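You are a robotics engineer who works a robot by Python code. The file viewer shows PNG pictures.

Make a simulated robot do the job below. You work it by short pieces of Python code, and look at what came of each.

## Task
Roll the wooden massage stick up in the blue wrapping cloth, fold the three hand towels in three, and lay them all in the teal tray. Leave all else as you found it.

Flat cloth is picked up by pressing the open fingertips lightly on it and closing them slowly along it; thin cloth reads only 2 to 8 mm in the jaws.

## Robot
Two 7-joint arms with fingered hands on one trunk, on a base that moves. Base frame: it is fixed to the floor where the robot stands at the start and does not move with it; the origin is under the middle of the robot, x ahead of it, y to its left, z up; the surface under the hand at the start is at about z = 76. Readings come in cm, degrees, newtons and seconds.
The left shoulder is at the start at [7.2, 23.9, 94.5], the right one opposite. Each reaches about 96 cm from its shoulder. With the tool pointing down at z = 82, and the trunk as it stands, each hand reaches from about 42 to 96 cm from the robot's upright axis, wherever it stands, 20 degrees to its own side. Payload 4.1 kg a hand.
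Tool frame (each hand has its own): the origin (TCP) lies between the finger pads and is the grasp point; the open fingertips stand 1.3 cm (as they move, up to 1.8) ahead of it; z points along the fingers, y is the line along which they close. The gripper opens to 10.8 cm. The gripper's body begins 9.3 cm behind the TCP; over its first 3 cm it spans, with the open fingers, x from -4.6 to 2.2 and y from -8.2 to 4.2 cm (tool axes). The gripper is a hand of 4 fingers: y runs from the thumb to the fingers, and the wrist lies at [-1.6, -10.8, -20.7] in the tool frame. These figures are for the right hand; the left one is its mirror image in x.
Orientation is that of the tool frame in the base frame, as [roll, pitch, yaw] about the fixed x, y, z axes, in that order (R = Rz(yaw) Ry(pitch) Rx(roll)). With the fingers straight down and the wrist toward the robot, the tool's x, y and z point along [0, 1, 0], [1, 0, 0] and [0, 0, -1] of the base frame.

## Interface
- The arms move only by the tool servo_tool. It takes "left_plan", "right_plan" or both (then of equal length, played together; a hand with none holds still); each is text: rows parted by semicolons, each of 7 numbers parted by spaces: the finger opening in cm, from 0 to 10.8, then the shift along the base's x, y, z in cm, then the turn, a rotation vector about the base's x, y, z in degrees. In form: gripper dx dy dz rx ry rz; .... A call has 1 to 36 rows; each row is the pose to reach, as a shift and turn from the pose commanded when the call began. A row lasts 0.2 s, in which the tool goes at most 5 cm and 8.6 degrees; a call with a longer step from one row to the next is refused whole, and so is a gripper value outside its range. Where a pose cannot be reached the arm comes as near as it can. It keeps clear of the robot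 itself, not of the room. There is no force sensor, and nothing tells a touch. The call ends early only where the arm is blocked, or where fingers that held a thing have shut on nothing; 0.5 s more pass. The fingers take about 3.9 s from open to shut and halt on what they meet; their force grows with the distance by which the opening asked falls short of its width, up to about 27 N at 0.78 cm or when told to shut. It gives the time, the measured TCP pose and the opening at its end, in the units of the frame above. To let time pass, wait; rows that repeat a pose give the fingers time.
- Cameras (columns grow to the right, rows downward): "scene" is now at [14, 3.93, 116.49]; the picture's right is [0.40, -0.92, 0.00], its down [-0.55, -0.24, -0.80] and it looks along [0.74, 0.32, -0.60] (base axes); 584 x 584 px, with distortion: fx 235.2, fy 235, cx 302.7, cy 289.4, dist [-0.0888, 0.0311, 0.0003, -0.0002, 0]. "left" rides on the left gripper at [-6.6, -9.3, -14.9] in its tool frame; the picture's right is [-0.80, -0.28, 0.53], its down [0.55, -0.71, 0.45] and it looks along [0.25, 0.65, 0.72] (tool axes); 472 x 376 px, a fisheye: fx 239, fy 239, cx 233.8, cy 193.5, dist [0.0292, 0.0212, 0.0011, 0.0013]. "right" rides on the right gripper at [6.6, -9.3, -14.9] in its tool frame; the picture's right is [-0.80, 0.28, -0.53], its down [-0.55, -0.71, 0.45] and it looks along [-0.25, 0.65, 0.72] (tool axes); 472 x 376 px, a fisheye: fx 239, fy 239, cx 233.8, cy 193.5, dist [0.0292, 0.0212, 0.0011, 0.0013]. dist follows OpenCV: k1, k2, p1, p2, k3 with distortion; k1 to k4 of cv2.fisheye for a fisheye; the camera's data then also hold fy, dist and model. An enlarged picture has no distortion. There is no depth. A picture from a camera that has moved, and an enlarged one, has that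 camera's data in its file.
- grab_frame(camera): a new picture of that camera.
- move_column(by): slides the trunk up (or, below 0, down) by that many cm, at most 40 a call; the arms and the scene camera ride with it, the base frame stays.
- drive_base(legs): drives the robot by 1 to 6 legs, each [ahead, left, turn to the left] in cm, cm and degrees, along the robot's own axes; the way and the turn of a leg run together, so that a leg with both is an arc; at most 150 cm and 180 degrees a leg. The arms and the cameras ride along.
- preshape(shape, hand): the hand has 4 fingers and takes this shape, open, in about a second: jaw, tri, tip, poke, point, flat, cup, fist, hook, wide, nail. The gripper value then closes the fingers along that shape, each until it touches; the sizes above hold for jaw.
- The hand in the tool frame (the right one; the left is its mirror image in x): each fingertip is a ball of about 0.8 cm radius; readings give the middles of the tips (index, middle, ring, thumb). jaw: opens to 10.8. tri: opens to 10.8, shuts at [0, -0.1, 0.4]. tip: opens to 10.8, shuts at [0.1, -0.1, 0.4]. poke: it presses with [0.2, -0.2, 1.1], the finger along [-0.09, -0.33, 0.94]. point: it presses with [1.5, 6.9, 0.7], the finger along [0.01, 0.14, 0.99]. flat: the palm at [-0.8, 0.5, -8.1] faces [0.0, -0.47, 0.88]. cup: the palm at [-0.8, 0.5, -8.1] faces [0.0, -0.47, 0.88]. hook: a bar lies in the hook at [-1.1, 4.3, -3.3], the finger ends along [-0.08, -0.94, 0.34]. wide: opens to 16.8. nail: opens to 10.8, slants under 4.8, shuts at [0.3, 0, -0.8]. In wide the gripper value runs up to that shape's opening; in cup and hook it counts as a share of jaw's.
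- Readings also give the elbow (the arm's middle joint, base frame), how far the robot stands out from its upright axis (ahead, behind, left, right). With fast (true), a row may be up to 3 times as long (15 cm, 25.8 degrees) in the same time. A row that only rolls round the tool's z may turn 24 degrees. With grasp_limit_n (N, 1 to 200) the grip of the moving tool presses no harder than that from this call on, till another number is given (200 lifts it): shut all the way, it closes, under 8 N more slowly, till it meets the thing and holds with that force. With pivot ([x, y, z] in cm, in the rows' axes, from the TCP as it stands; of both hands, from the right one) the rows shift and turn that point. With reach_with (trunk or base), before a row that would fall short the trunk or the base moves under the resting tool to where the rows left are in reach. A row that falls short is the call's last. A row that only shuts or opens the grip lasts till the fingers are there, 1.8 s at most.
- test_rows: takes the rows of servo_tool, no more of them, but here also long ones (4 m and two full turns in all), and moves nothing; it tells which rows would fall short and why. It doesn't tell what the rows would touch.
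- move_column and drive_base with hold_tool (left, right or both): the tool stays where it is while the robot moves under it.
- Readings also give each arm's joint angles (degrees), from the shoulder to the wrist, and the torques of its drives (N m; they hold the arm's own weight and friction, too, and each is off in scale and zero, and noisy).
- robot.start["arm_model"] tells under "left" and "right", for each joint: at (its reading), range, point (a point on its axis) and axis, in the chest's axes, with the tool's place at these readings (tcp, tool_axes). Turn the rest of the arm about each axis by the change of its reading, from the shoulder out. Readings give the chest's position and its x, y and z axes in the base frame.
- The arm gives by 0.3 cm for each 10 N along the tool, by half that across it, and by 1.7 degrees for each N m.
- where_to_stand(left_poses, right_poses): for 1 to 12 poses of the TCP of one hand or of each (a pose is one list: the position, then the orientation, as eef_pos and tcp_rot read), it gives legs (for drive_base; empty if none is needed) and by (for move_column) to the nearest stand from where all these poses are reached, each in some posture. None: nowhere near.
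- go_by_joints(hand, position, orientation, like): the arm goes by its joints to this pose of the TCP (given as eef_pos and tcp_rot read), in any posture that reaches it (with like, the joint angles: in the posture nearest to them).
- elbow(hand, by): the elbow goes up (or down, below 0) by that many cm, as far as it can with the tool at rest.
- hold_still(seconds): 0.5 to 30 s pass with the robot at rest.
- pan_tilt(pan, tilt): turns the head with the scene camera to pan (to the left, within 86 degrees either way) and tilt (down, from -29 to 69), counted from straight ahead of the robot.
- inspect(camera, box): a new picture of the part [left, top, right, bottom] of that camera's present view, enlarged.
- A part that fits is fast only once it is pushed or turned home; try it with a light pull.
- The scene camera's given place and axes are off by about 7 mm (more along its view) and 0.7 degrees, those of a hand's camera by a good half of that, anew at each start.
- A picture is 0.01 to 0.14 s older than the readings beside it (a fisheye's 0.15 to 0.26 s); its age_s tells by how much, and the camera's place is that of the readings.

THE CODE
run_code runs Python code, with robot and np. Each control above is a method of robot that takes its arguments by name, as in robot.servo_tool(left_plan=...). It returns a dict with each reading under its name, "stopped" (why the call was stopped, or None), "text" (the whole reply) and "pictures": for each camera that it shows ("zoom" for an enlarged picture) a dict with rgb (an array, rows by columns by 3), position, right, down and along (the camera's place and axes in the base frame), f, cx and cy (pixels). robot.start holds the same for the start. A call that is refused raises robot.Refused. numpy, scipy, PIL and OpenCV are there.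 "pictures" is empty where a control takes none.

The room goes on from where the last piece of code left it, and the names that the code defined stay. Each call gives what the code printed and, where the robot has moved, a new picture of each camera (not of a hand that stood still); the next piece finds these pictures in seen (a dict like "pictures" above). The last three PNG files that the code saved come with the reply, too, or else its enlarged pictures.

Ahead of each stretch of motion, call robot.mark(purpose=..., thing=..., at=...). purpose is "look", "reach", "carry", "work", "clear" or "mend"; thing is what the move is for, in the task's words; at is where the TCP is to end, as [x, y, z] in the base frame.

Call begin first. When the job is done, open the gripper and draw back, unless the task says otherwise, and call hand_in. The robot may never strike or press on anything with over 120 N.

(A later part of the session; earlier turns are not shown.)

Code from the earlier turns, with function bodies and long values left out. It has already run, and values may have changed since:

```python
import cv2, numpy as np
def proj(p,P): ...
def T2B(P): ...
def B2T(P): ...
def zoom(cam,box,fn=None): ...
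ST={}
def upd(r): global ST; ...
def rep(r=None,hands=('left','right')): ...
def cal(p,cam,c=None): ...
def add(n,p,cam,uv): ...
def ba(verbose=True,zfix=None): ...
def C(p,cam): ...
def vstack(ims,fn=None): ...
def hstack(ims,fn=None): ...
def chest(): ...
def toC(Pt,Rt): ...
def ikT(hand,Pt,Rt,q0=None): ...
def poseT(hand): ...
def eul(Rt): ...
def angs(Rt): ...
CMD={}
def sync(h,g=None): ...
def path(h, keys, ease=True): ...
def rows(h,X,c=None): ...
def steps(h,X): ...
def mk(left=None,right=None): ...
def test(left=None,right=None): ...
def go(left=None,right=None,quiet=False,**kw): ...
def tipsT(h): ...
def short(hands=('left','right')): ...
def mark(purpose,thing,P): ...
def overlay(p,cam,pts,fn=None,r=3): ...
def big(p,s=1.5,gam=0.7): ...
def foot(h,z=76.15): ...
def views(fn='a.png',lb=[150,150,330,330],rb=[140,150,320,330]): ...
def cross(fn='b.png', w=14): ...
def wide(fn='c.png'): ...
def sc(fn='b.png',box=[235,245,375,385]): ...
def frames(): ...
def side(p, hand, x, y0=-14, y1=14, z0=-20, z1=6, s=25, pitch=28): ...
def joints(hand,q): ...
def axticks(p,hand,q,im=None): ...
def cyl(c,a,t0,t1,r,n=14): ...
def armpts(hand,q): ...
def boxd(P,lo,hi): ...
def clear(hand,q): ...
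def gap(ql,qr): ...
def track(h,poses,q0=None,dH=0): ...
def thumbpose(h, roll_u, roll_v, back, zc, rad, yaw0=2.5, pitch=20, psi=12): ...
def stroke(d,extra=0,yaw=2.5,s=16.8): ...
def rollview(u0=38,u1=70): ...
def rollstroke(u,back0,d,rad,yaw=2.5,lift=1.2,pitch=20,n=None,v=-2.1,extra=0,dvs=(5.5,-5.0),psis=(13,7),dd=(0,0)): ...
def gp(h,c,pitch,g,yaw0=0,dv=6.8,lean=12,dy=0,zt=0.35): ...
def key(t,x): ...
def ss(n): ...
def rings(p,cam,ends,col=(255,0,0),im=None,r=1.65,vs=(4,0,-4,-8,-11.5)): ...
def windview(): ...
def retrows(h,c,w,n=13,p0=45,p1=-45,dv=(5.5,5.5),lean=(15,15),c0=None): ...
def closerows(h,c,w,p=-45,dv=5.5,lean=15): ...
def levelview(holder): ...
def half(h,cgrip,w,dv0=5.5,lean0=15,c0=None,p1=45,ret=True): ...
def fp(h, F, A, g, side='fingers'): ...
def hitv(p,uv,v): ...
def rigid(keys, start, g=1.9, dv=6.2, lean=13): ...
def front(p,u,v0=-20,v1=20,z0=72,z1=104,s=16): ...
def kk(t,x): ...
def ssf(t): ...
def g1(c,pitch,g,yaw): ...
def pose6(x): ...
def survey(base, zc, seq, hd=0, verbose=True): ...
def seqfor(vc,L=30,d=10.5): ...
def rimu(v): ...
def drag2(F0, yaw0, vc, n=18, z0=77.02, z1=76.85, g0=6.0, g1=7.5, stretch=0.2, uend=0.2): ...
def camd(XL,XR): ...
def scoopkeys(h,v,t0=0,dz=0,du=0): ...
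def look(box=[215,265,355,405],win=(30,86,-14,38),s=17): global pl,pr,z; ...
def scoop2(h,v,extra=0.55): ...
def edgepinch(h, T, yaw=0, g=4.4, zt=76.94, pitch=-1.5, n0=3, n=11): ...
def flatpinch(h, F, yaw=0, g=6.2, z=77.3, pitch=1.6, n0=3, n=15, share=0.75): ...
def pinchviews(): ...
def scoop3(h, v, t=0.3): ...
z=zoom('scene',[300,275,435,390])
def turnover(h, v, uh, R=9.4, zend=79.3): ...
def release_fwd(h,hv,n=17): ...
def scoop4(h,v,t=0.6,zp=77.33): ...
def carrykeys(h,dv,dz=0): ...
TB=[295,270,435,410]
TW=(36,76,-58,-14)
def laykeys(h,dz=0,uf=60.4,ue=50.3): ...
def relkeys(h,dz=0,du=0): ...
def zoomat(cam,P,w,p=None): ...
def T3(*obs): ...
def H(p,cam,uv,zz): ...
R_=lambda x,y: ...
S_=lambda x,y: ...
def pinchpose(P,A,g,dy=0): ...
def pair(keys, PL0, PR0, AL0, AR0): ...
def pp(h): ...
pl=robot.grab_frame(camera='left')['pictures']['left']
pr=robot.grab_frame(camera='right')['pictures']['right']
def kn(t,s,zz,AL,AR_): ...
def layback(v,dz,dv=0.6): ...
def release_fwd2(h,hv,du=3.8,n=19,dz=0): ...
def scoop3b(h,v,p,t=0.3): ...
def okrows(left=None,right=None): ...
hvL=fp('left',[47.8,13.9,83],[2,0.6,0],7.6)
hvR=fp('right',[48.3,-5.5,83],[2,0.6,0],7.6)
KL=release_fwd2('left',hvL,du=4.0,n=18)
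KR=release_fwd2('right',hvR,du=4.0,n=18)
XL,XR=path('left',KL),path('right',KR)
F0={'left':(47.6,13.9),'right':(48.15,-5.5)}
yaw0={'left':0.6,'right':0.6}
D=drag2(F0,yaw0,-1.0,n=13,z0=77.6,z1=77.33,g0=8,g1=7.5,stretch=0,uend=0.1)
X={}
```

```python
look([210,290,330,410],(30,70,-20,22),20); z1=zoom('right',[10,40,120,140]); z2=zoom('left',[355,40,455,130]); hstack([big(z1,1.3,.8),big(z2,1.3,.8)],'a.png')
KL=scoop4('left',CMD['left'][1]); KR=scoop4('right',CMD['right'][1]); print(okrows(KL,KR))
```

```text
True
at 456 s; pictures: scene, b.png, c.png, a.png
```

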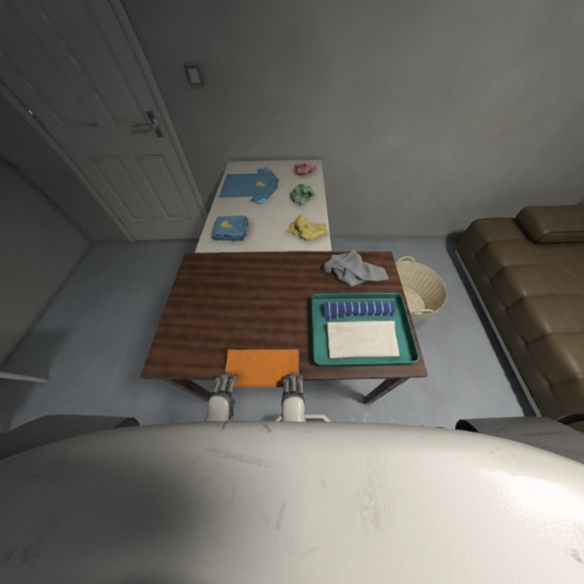

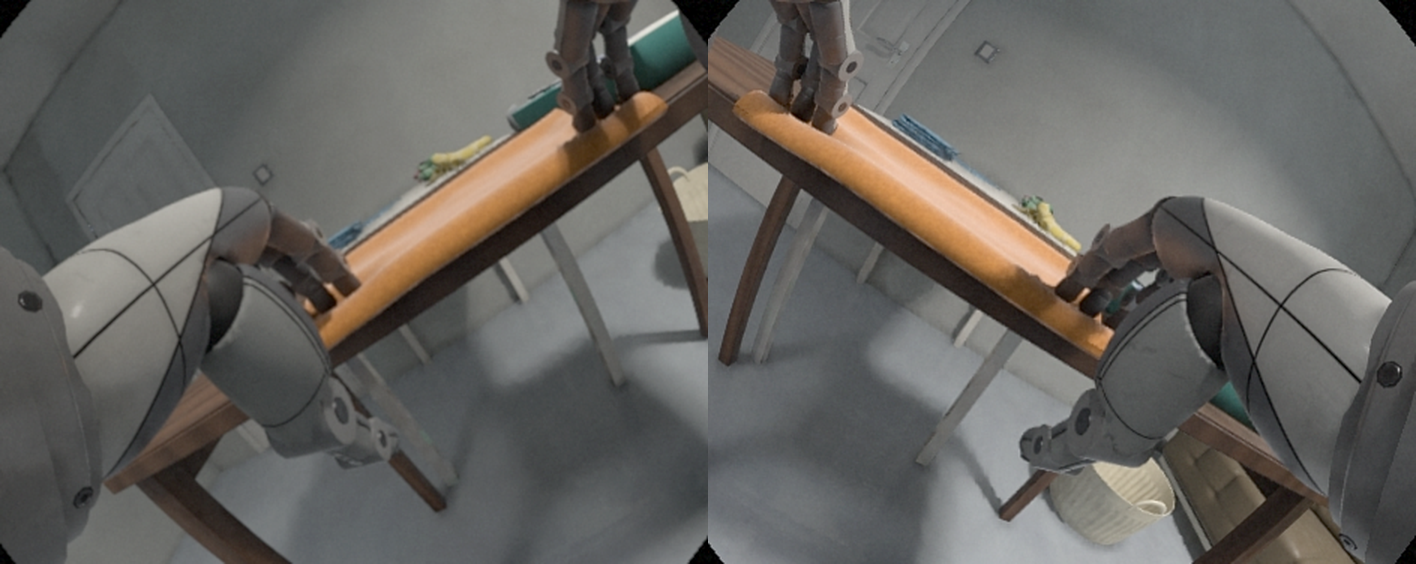

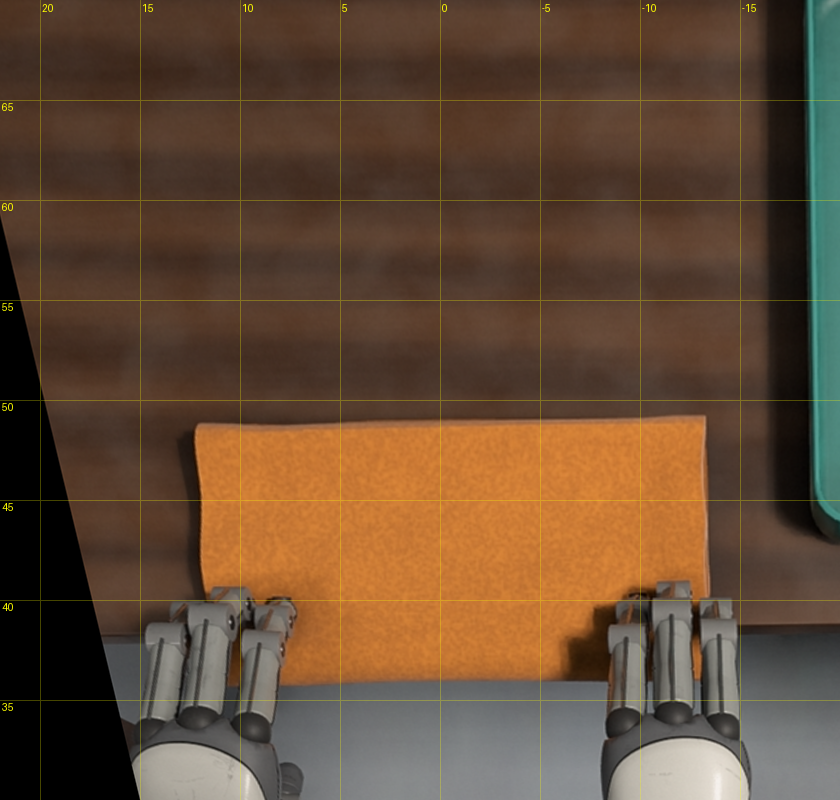

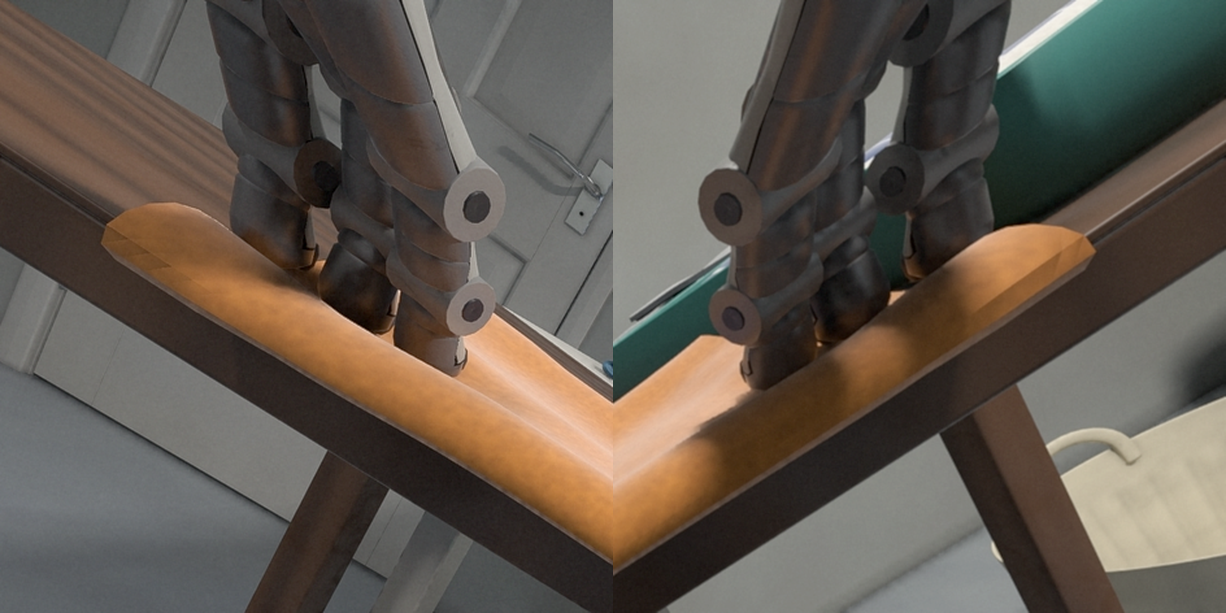

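```python
mark('reach','orange hand towel',KR[-1][1])
go(KL,KR,grasp_limit_n=12)
```

```text
t 461.4 left P [37.52  8.64 77.1 ] A [62.4 -0.2  0. ] err [ 0.1  -0.06  0.16] w 0.0 cmd 0.0 q [  -5   34  -78   62 -103  -92  153] tq [-2.11  6.71 -0.37  2.41  0.28  0.53 -0.01]
     tool tips [[-0.91, 0.9, 0.51], [0.99, 1.04, 0.64], [2.76, 0.37, 0.16], [-0.04, -1.08, 0.34]] tip z [76.86 76.93 76.55 75.19]
t 461.4 right P [ 37.7  -10.62  77.06] A [62.2 -0.   0.4] err [0.   0.08 0.12] w 0.12 cmd 0.0 q [   6    1 -103   43  -82 -102  139] tq [ 1.35 -5.02  0.36  4.27 -0.03  0.2   0.07]
     tool tips [[0.87, 0.93, 0.56], [-1.01, 0.98, 0.69], [-2.8, 0.3, 0.14], [0.01, -1.22, 0.29]] tip z [76.83 76.8  76.44 75.05]
at 461 s; pictures: scene, right, left
```

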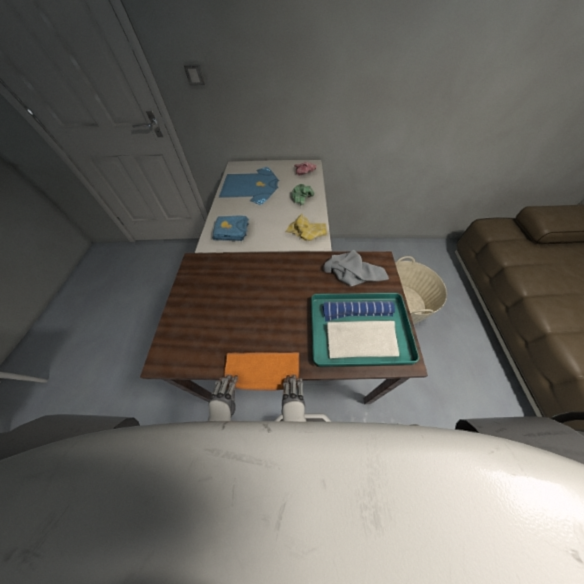

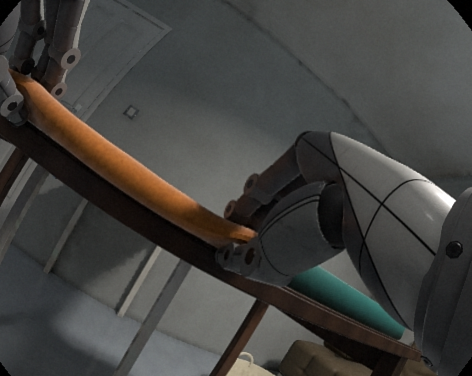

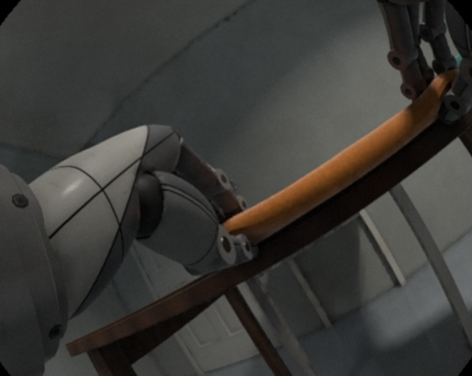

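```python
look([210,270,440,410],(30,76,-58,18),14); pinchviews()
```

```text
at 461 s; pictures: b.png, c.png, a.png
```

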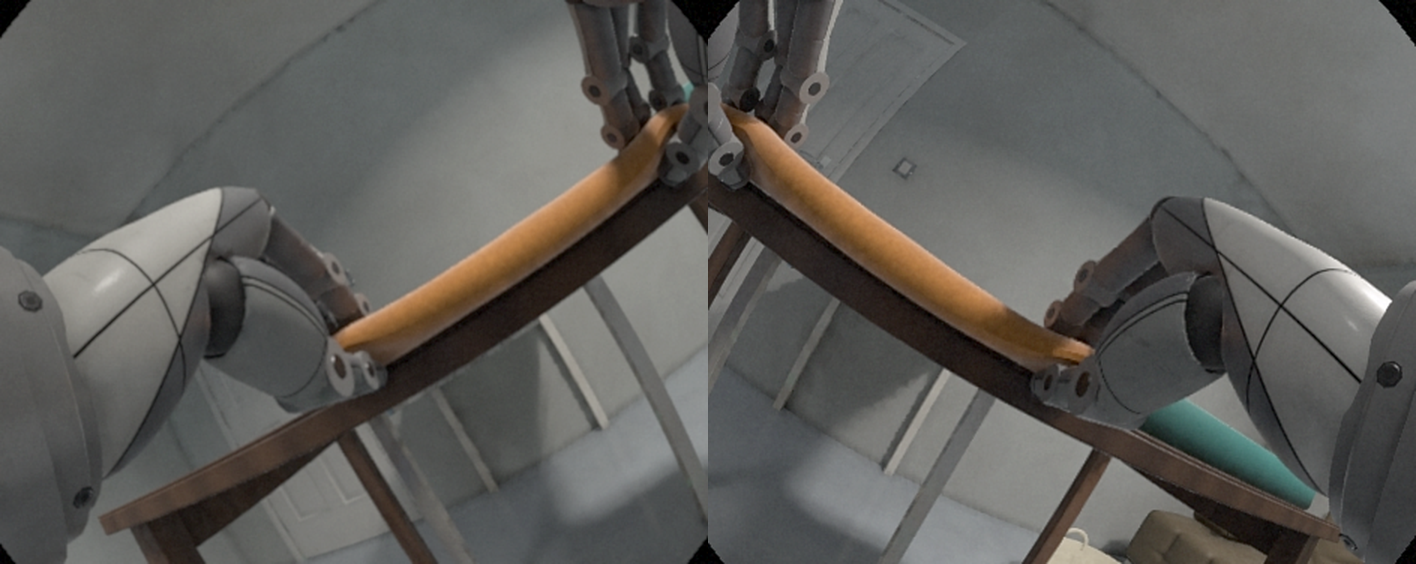

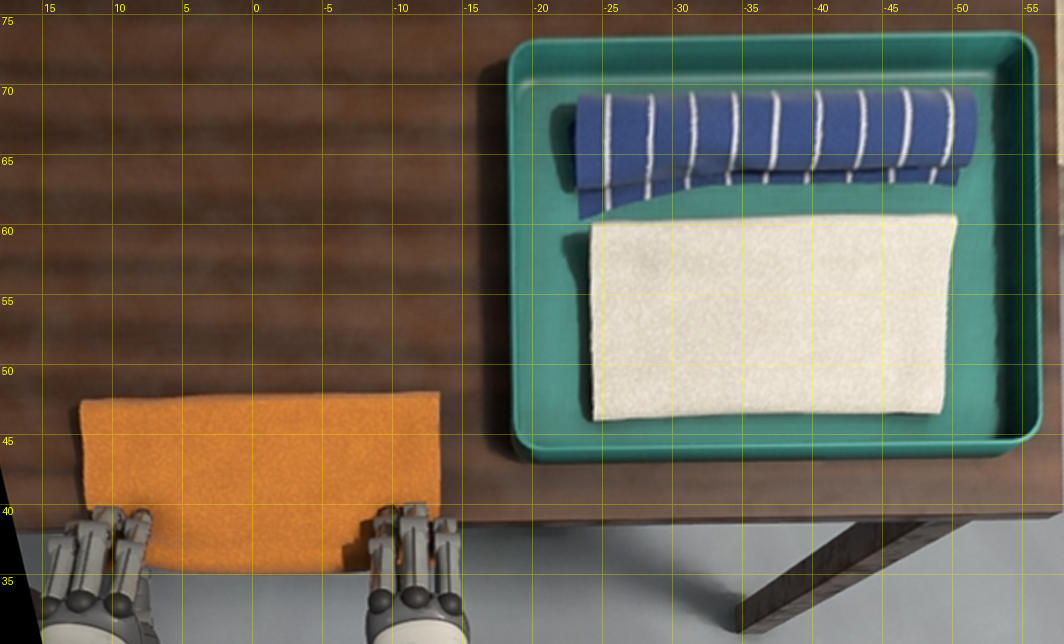

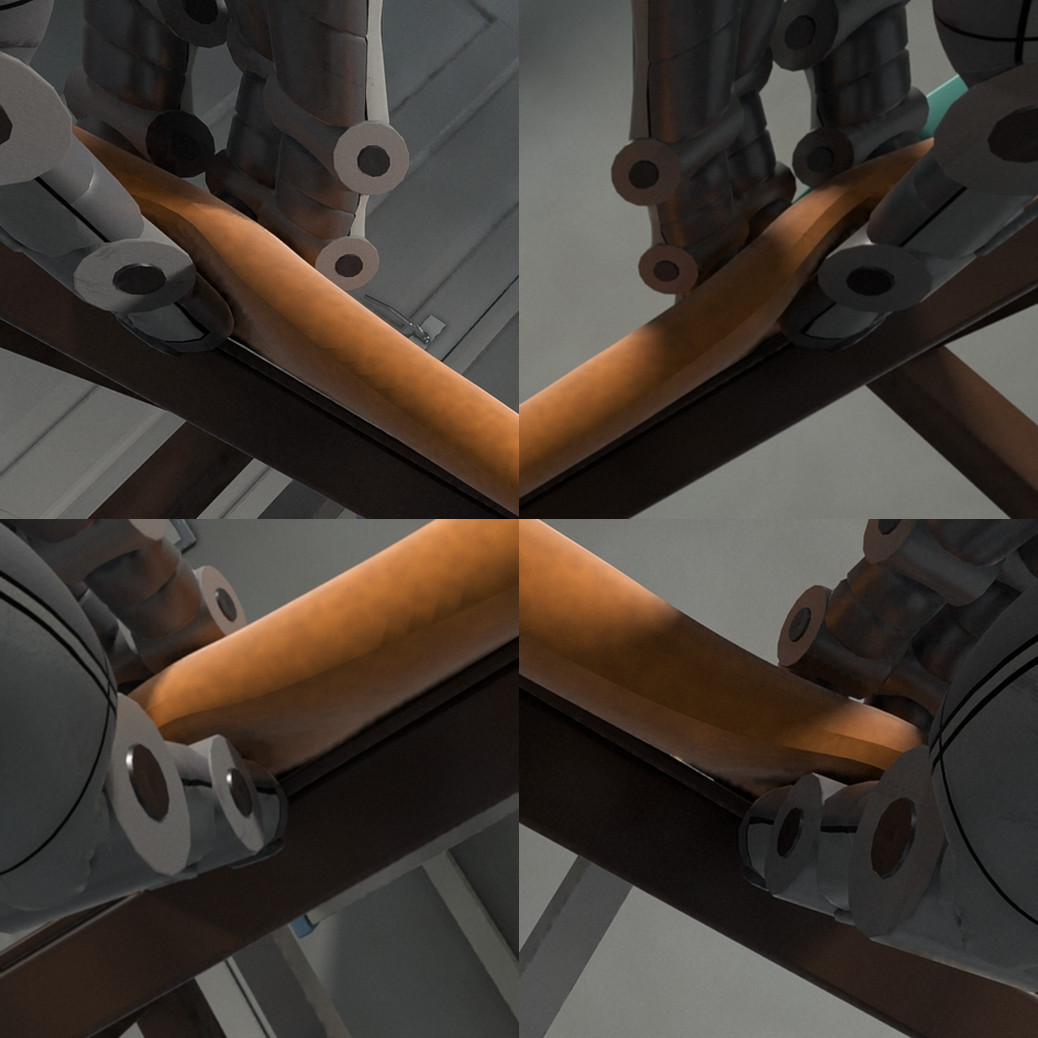

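```python
KL=carrykeys('left',-35.7,1.6); KR=carrykeys('right',-35.7,1.6)
XL,XR=path('left',KL),path('right',KR)
for h,x in (('left',XL),('right',XR)):
    tr=track(h,[(y[:3],y[3:6]) for y in x]); print(h,tr[-1][0].round(),max(np.max(t[1]) for t in tr),min(t[2]['table'] for t in tr),min(t[2]['tray'] for t in tr))
if okrows(XL,XR):
    mark('carry','orange hand towel',KR[-1][1])
    go(XL,XR)
```

```text
left [ 15.  -1. -70.  77. -67. -72.  94.] 0.00014237136015283968 13.3 10.3
right [ 28.  66. -94. 104. -61. -69. 139.] 0.00018825100435747153 14.8 12.1
t 466.5 left P [ 58.13 -27.01  92.55] A [42.3  0.7  0. ] err [ 0.13 -0.01 -0.05] w 0.0 cmd 0.0 q [ 15   0 -71  78 -68 -72  94] tq [ 9.31 -9.31  2.21  8.32 -1.5  -0.1   0.05]
     tool tips [[-1.05, 0.72, 0.52], [0.95, 0.81, 0.62], [2.71, -0.06, -0.05], [-0.08, -1.17, 0.29]] tip z [91.85 91.84 91.75 90.75]
t 466.5 right P [ 58.07 -46.46  92.55] A [41.8  0.2  0.3] err [ 0.07 -0.06 -0.05] w 0.0 cmd 0.0 q [ 21  66 -85 105 -63 -66 136] tq [ 9.57 12.62  6.98  4.35 -0.55 -0.98  0.1 ]
     tool tips [[0.95, 0.77, 0.44], [-0.99, 0.86, 0.66], [-2.69, 0.12, -0.05], [0.01, -1.22, 0.29]] tip z [91.94 91.83 91.85 90.72]
at 467 s; pictures: scene, right, left
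```

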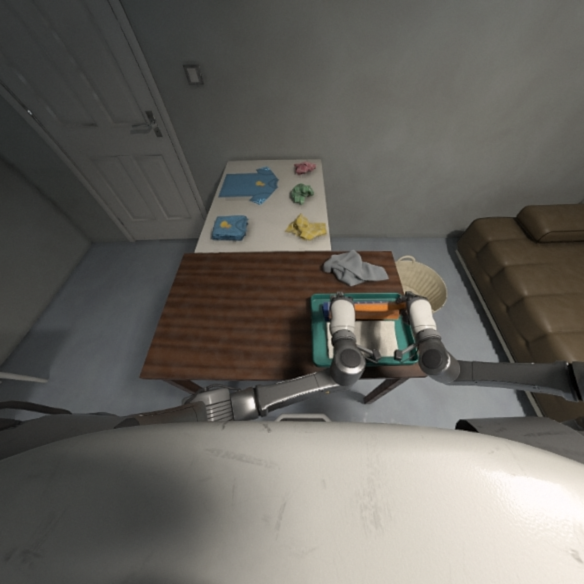

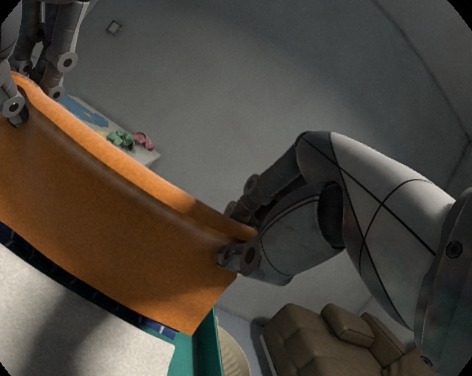

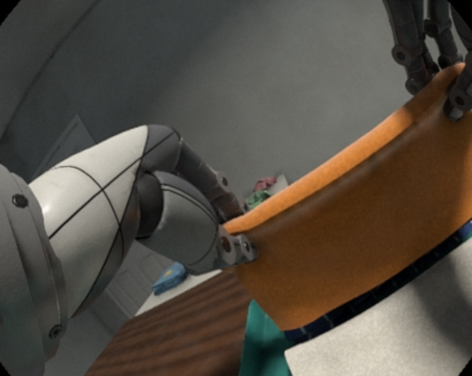

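```python
look(TB,TW,18)
```

```text
at 467 s; pictures: b.png, c.png
```

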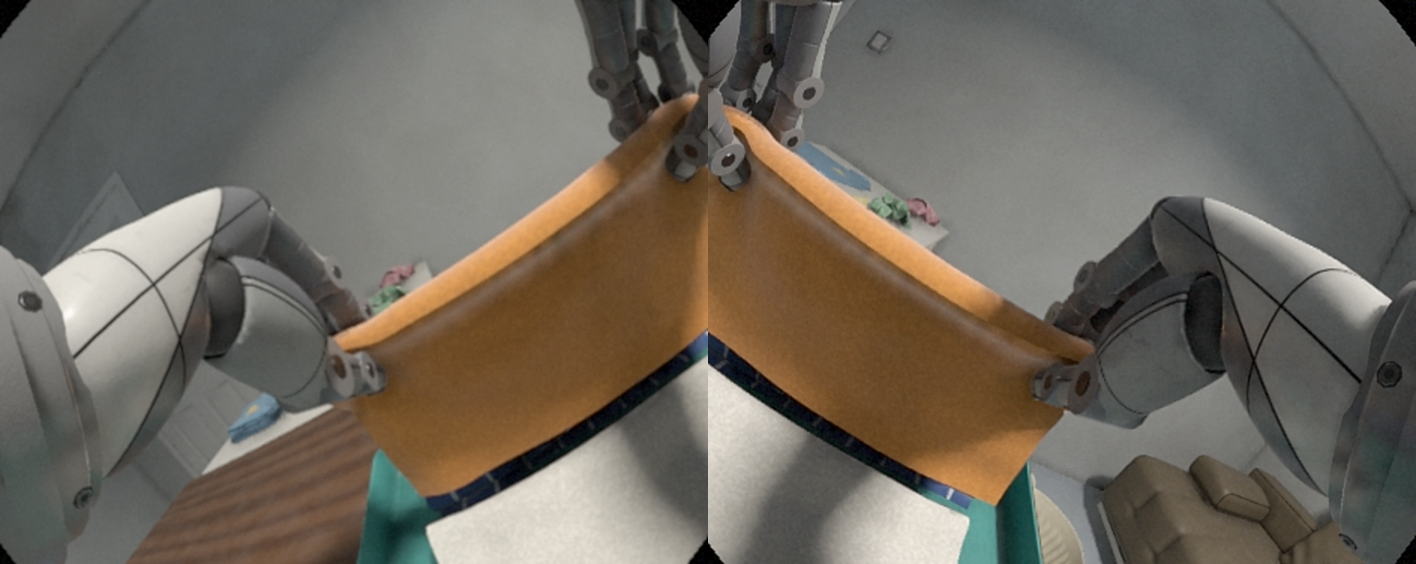

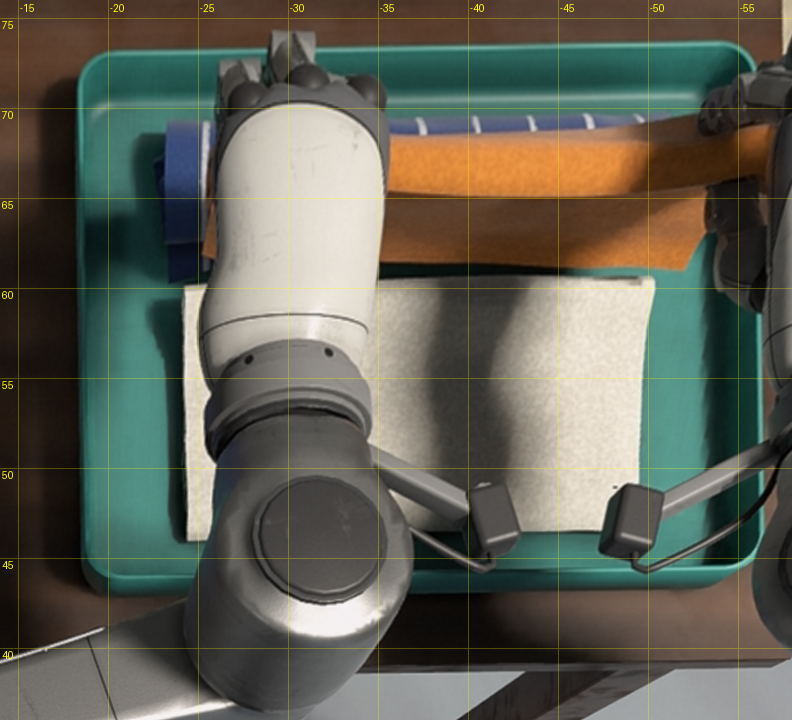

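```python
zs=z
def tp(u,v,zz=76.4): return np.ravel(proj(C(zs,'scene'),T2B(np.array([u,v,zz]))))
# lower corners from the plan view
uL,vL=76-255/18,-14-203/18; uR,vR=76-270/18,-14-685/18
print(T3((zs,'scene',tp(uL,vL)),(pl,'left',(427/1.5,497/1.5))))
print(T3((zs,'scene',tp(uR,vR)),(pr,'right',((995-708)/1.5,505/1.5))))
print('cream',T3((zs,'scene',tp(76-286/18,-14-184/18)),(pl,'left',(426/1.5,527/1.5))),T3((zs,'scene',tp(76-279/18,-14-654/18)),(pr,'right',((969-708)/1.5,517/1.5))))
```

```text
(array([ 58.9, -24.6,  81.8]), [0.05, 0.05])
(array([ 57.9, -49.2,  82.6]), [0.06, 0.06])
cream (array([ 57.9, -23.7,  80.4]), [0.17, 0.17]) (array([ 58.9, -48.9,  79.6]), [0.04, 0.04])
at 467 s; pictures: none, as the robot has not moved
```

```python
for zz in (77.5,78,79,80):
    print(zz,H(pl,'left',(426/1.5,527/1.5),zz),H(zs,'scene',tp(76-286/18,-14-184/18),zz),'|',H(pr,'right',((969-708)/1.5,517/1.5),zz),H(zs,'scene',tp(76-279/18,-14-654/18),zz))
# tray's far rim corners as a check
print(H(pl,'left',(380/1.5,450/1.5),80),H(pr,'right',((1030-708)/1.5,465/1.5),80))
a=zoom('left',[230,290,330,376]); b=zoom('right',[130,290,230,376]); hstack([big(a,1.4,.8),big(b,1.4,.8)],'a.png')
zs2=zoom('scene',[370,300,420,365],'b.png')
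print(B2T(pl['position']),B2T(zs['position']))
```

```text
77.5 [ 60.5 -22.   77.5] [ 59.6 -24.1  77.5] | [ 60.9 -49.9  77.5] [ 59.9 -49.9  77.5]
78 [ 60.1 -22.3  78. ] [ 59.3 -24.1  78. ] | [ 60.4 -49.6  78. ] [ 59.7 -49.6  78. ]
79 [ 59.1 -22.9  79. ] [ 58.8 -23.9  79. ] | [ 59.5 -49.2  79. ] [ 59.2 -49.2  79. ]
80 [ 58.1 -23.4  80. ] [ 58.3 -23.8  80. ] | [ 58.5 -48.7  80. ] [ 58.7 -48.8  80. ]
[ 70.1 -18.4  80. ] [ 67.5 -54.4  80. ]
[ 41.33 -33.74  97.35] [ 20.04 -14.76 157.49]
at 467 s; pictures: a.png, b.png
```

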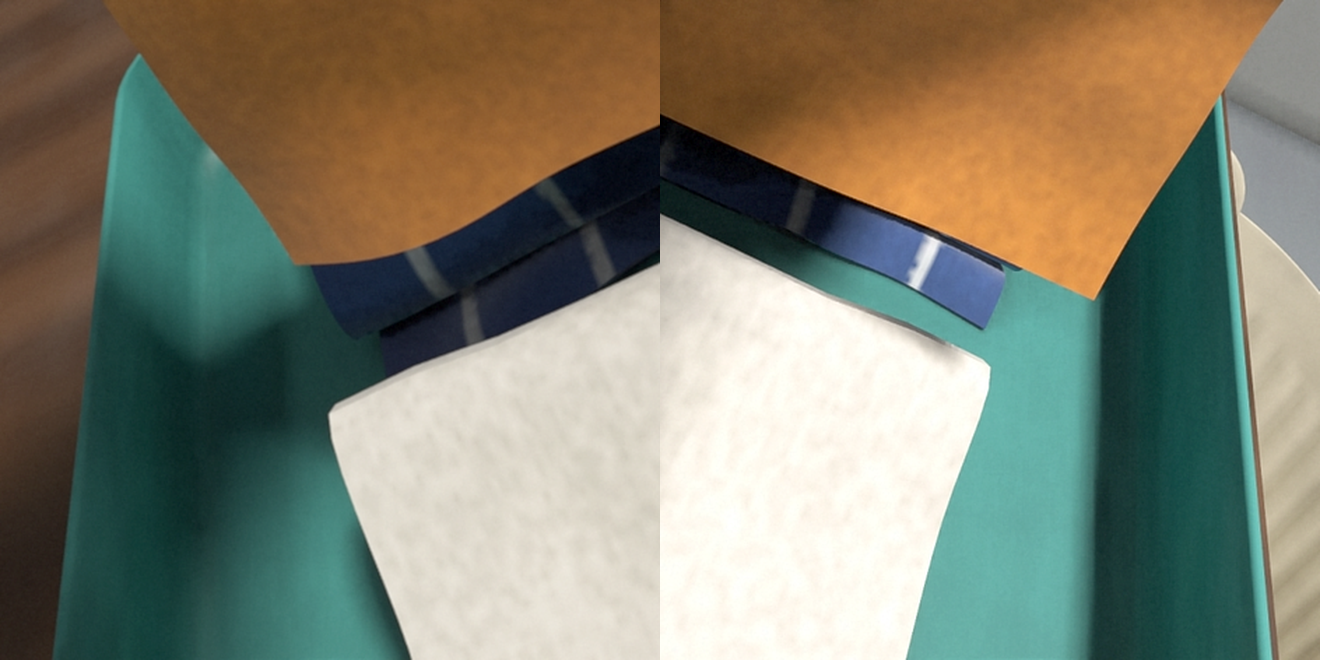

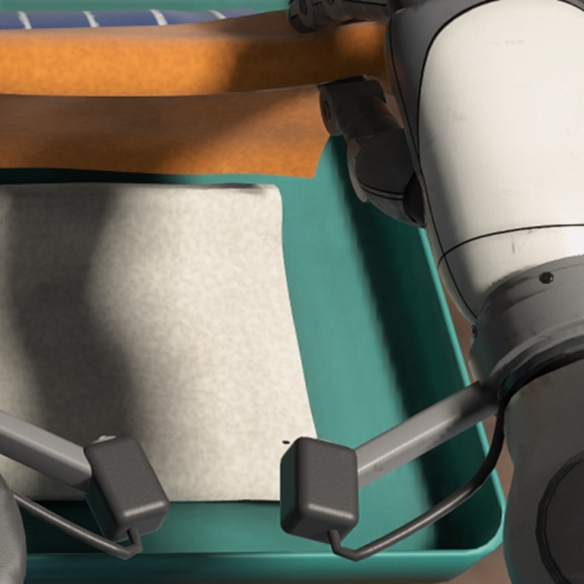

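```python
import os,glob
print(os.getcwd()); fs=sorted(glob.glob('*.png'),key=os.path.getmtime); print(len(fs),fs[-90:])
```

```text
/workdir/runs/start0
9 ['left2.png', 'right2.png', 'z1.png', 't1.png', 't2.png', 't3.png', 'c.png', 'a.png', 'b.png']
at 467 s; pictures: none, as the robot has not moved
```

```python
KL=laykeys('left',1.9,uf=59.7,ue=49.9); KR=laykeys('right',1.8,uf=60.4,ue=50.2)
XL,XR=path('left',KL),path('right',KR)
for h,x in (('left',XL),('right',XR)):
    tr=track(h,[(y[:3],y[3:6]) for y in x]); print(h,max(np.max(t[1]) for t in tr),min(t[2]['table'] for t in tr),min(t[2]['tray'] for t in tr))
if okrows(XL,XR):
    mark('carry','orange hand towel',KR[-1][1])
    go(XL,XR)
```

```text
left 6.712735737663006e-05 8.8 6.2
right 7.336681024658378e-05 10.3 7.6
t 470.4 left P [ 49.94 -27.    81.57] A [22.4  0.7 -0.3] err [ 0.04 -0.01 -0.03] w 0.0 cmd 0.0 q [  8  -1 -75  76 -54 -72  94] tq [ 6.47 -9.35  1.27  8.83 -1.67  0.07 -0.02]
     tool tips [[-1.05, 0.72, 0.52], [1.08, 0.73, 0.59], [2.71, -0.06, -0.05], [-0.08, -1.17, 0.29]] tip z [80.57 80.5  80.78 80.06]
t 470.4 right P [ 50.18 -46.36  81.48] A [22.1  0.1  0.3] err [-0.02  0.04 -0.02] w 0.0 cmd 0.0 q [ 18  63 -90 101 -53 -58 132] tq [ 8.56 12.38  4.9   5.21 -0.75 -0.59  0.06]
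     tool tips [[0.98, 0.72, 0.44], [-1.03, 0.8, 0.47], [-2.69, 0.12, -0.05], [0.08, -1.24, 0.4]] tip z [80.55 80.54 80.76 79.84]
at 470 s; pictures: scene, right, left
```

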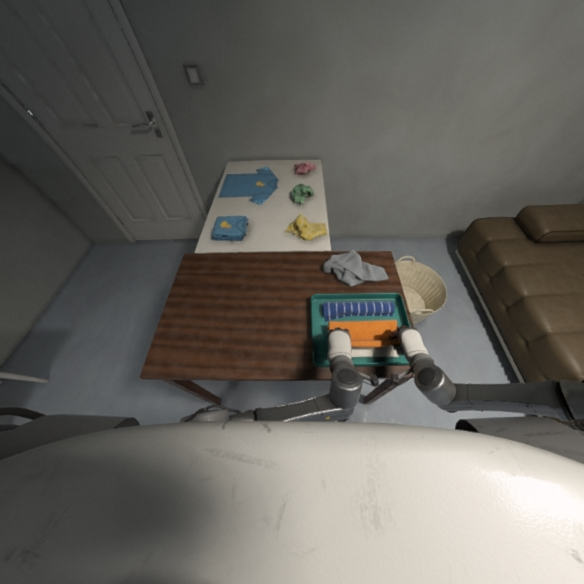

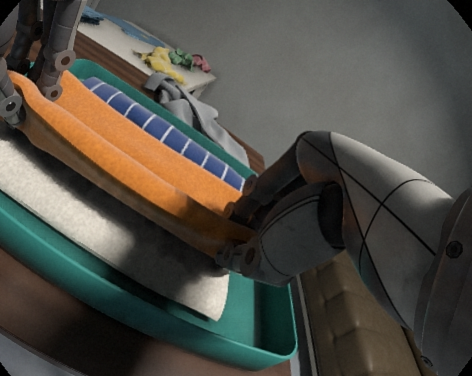

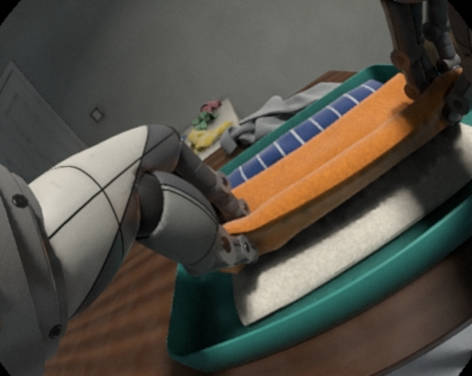

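```python
look(TB,TW,18)
```

```text
at 470 s; pictures: b.png, c.png
```

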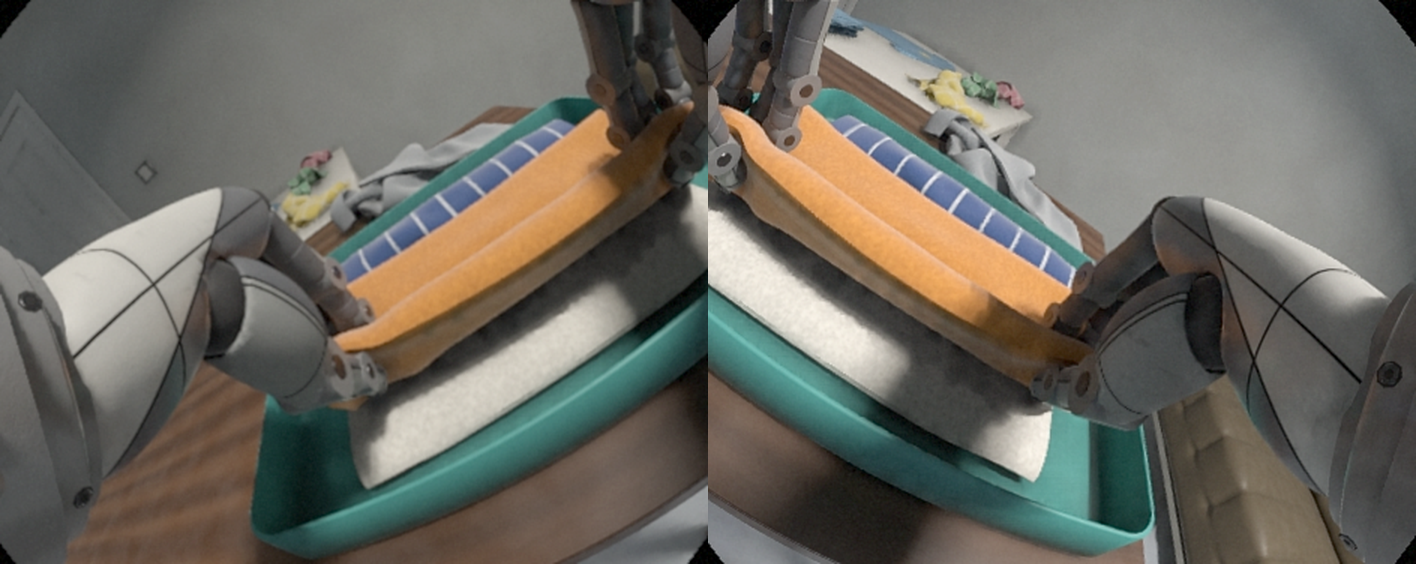

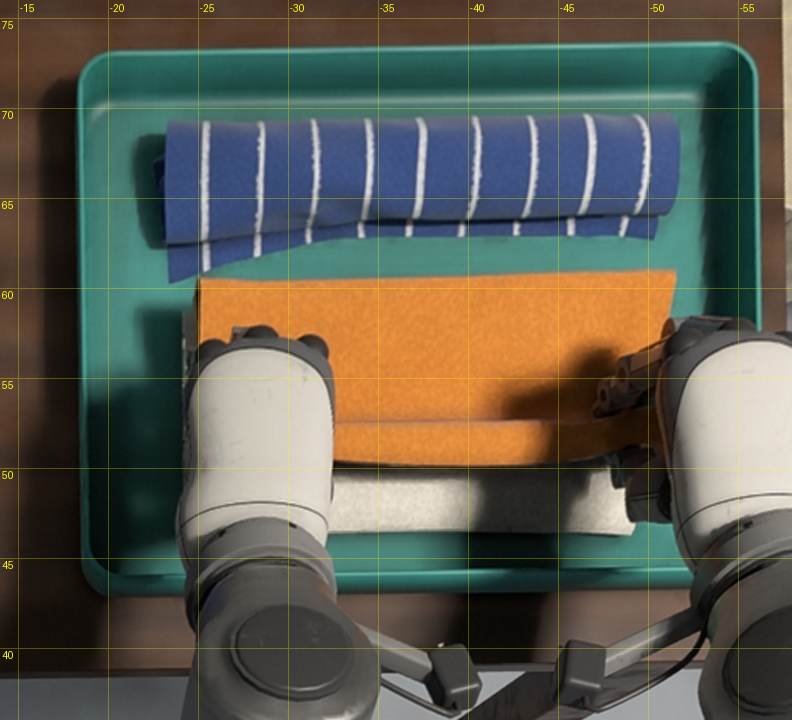

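```python
KL=relkeys('left',1.8,du=-0.3); KR=relkeys('right',1.7,du=-0.1)
XL,XR=path('left',KL),path('right',KR)
for h,x in (('left',XL),('right',XR)):
    tr=track(h,[(y[:3],y[3:6]) for y in x]); print(h,max(np.max(t[1]) for t in tr),min(t[2]['table'] for t in tr),min(t[2]['tray'] for t in tr))
if okrows(XL,XR):
    mark('clear','orange hand towel',KR[-1][1])
    go(XL,XR)
```

```text
left 0.00011933320503836787 12.5 13.5
right 0.00017748625456464814 13.0 13.2
t 474.3 left P [ 48.01 -25.54  89.99] A [ 1.9  1.2 -0.2] err [ 0.07  0.02 -0.08] w 5.33 cmd 5.5 q [ 14   0 -71 101 -25 -94  73] tq [ 9.01 -9.94  1.99  8.57 -1.72  0.37  0.04]
     tool tips [[-0.88, 3.49, 0.33], [0.94, 3.58, 0.36], [2.79, 3.47, 0.03], [0.36, -3.52, 0.24]] tip z [88.98 88.95 89.27 88.83]
t 474.3 right P [ 48.17 -44.92  89.99] A [2.1 0.9 0.2] err [0.03 0.04 0.02] w 5.4 cmd 5.5 q [ 32  75 -97 127 -18 -58 110] tq [ 9.29 11.84  5.24  6.05 -1.23 -0.11  0.1 ]
     tool tips [[0.95, 3.42, 0.38], [-0.92, 3.52, 0.41], [-2.78, 3.53, 0.04], [-0.34, -3.49, 0.32]] tip z [88.94 88.91 89.27 88.74]
at 474 s; pictures: scene, right, left
```

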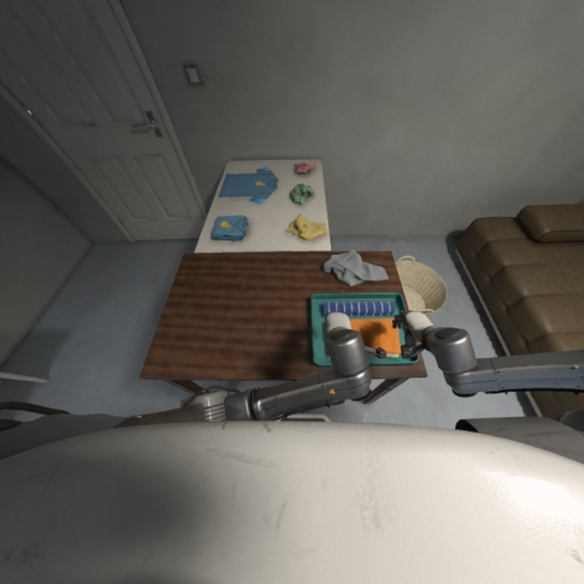

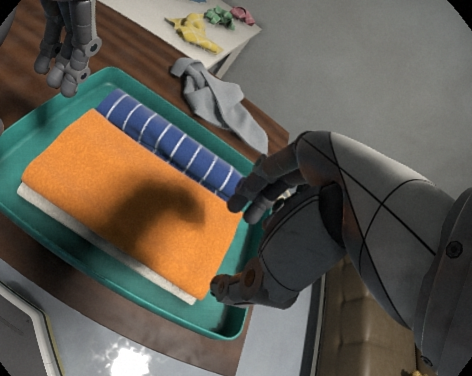

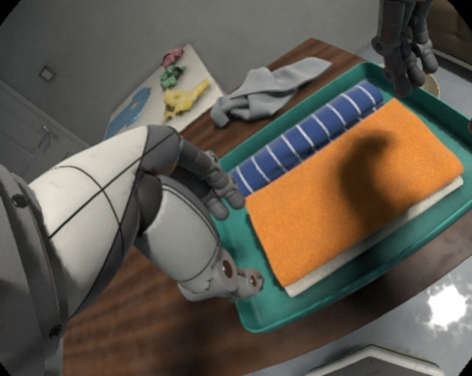

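```python
look(TB,TW,18); zg=zoom('scene',[315,230,400,300]); big(zg,1.8,0.8).save('a.png')
```

```text
at 474 s; pictures: b.png, c.png, a.png
```

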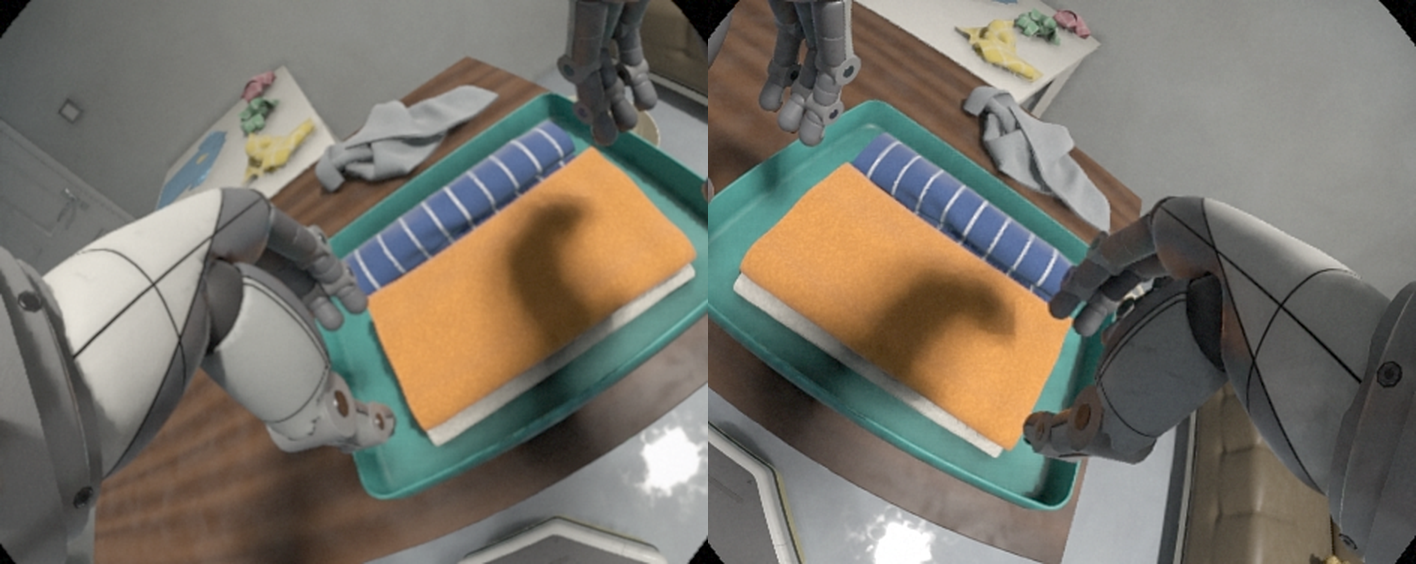

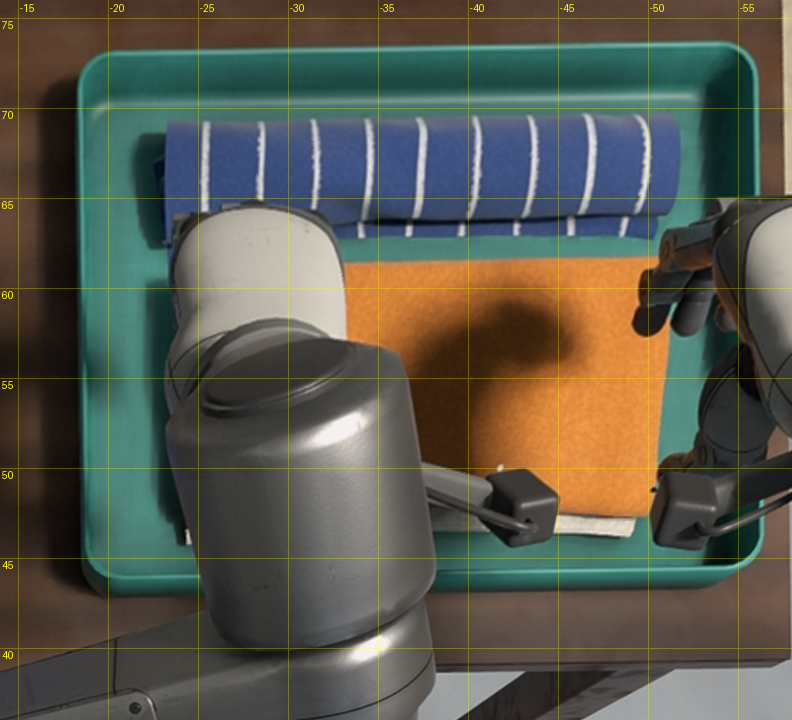

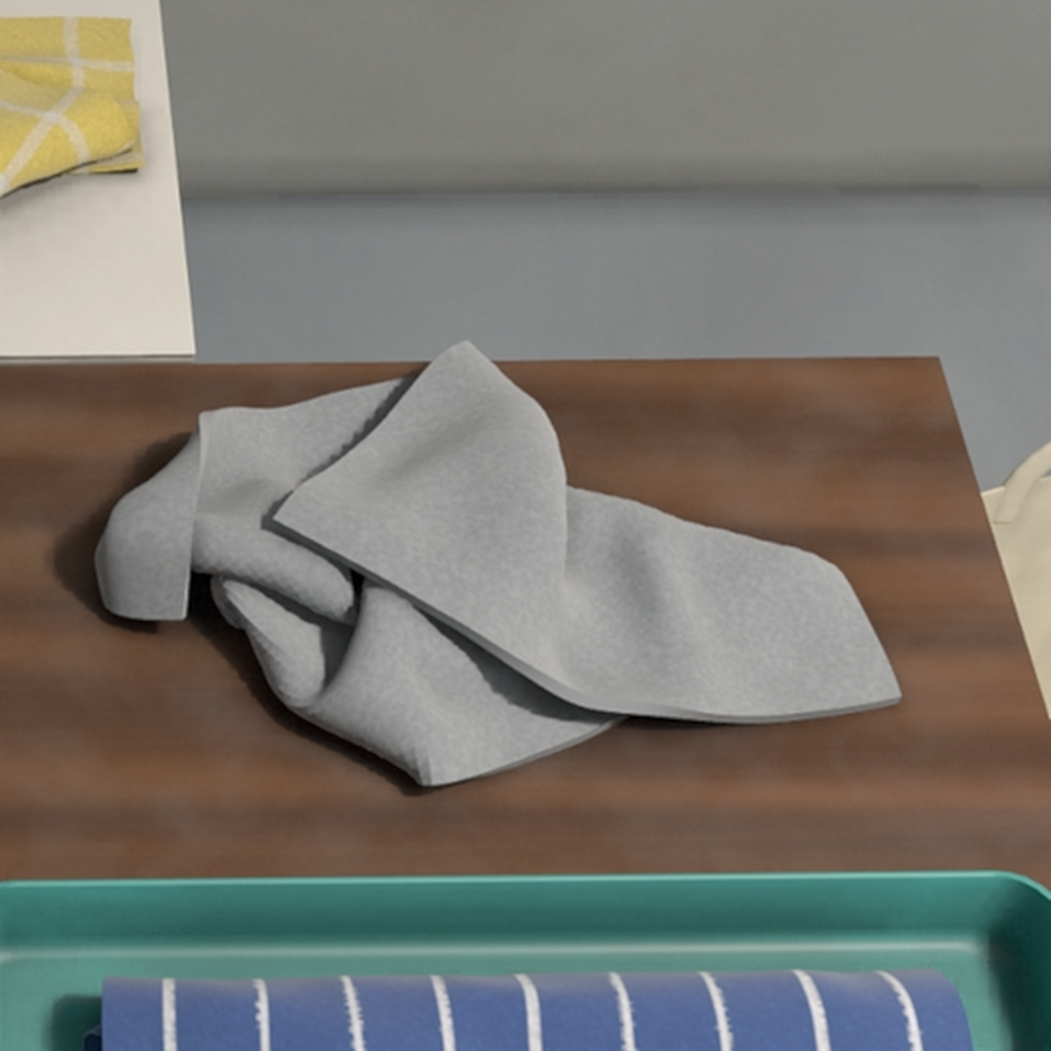

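```python
ga=zoom('left',[200,45,340,135]); gb=zoom('right',[160,50,280,165])
hstack([big(ga,2,.8),big(gb,2,.8)],'a.png')
ga2=zoom('left',[205,70,275,135]); gb2=zoom('right',[168,55,238,125])
hstack([big(ga2,2,.8),big(gb2,2,.8)],'b.png')
print({k:ST[k] for k in ST if 'stand' in k or 'chest' in k or 'base' in k})
```

```text
{'stands out': [48.0, 29.0, 30.0, 67.0], 'chest position': [11.98, -11.27, 138.23], 'chest axes': [[0.9374, 0.3482, -0.0024], [-0.3482, 0.9374, 0.002], [0.003, -0.0011, 1.0]]}
at 474 s; pictures: a.png, b.png
```

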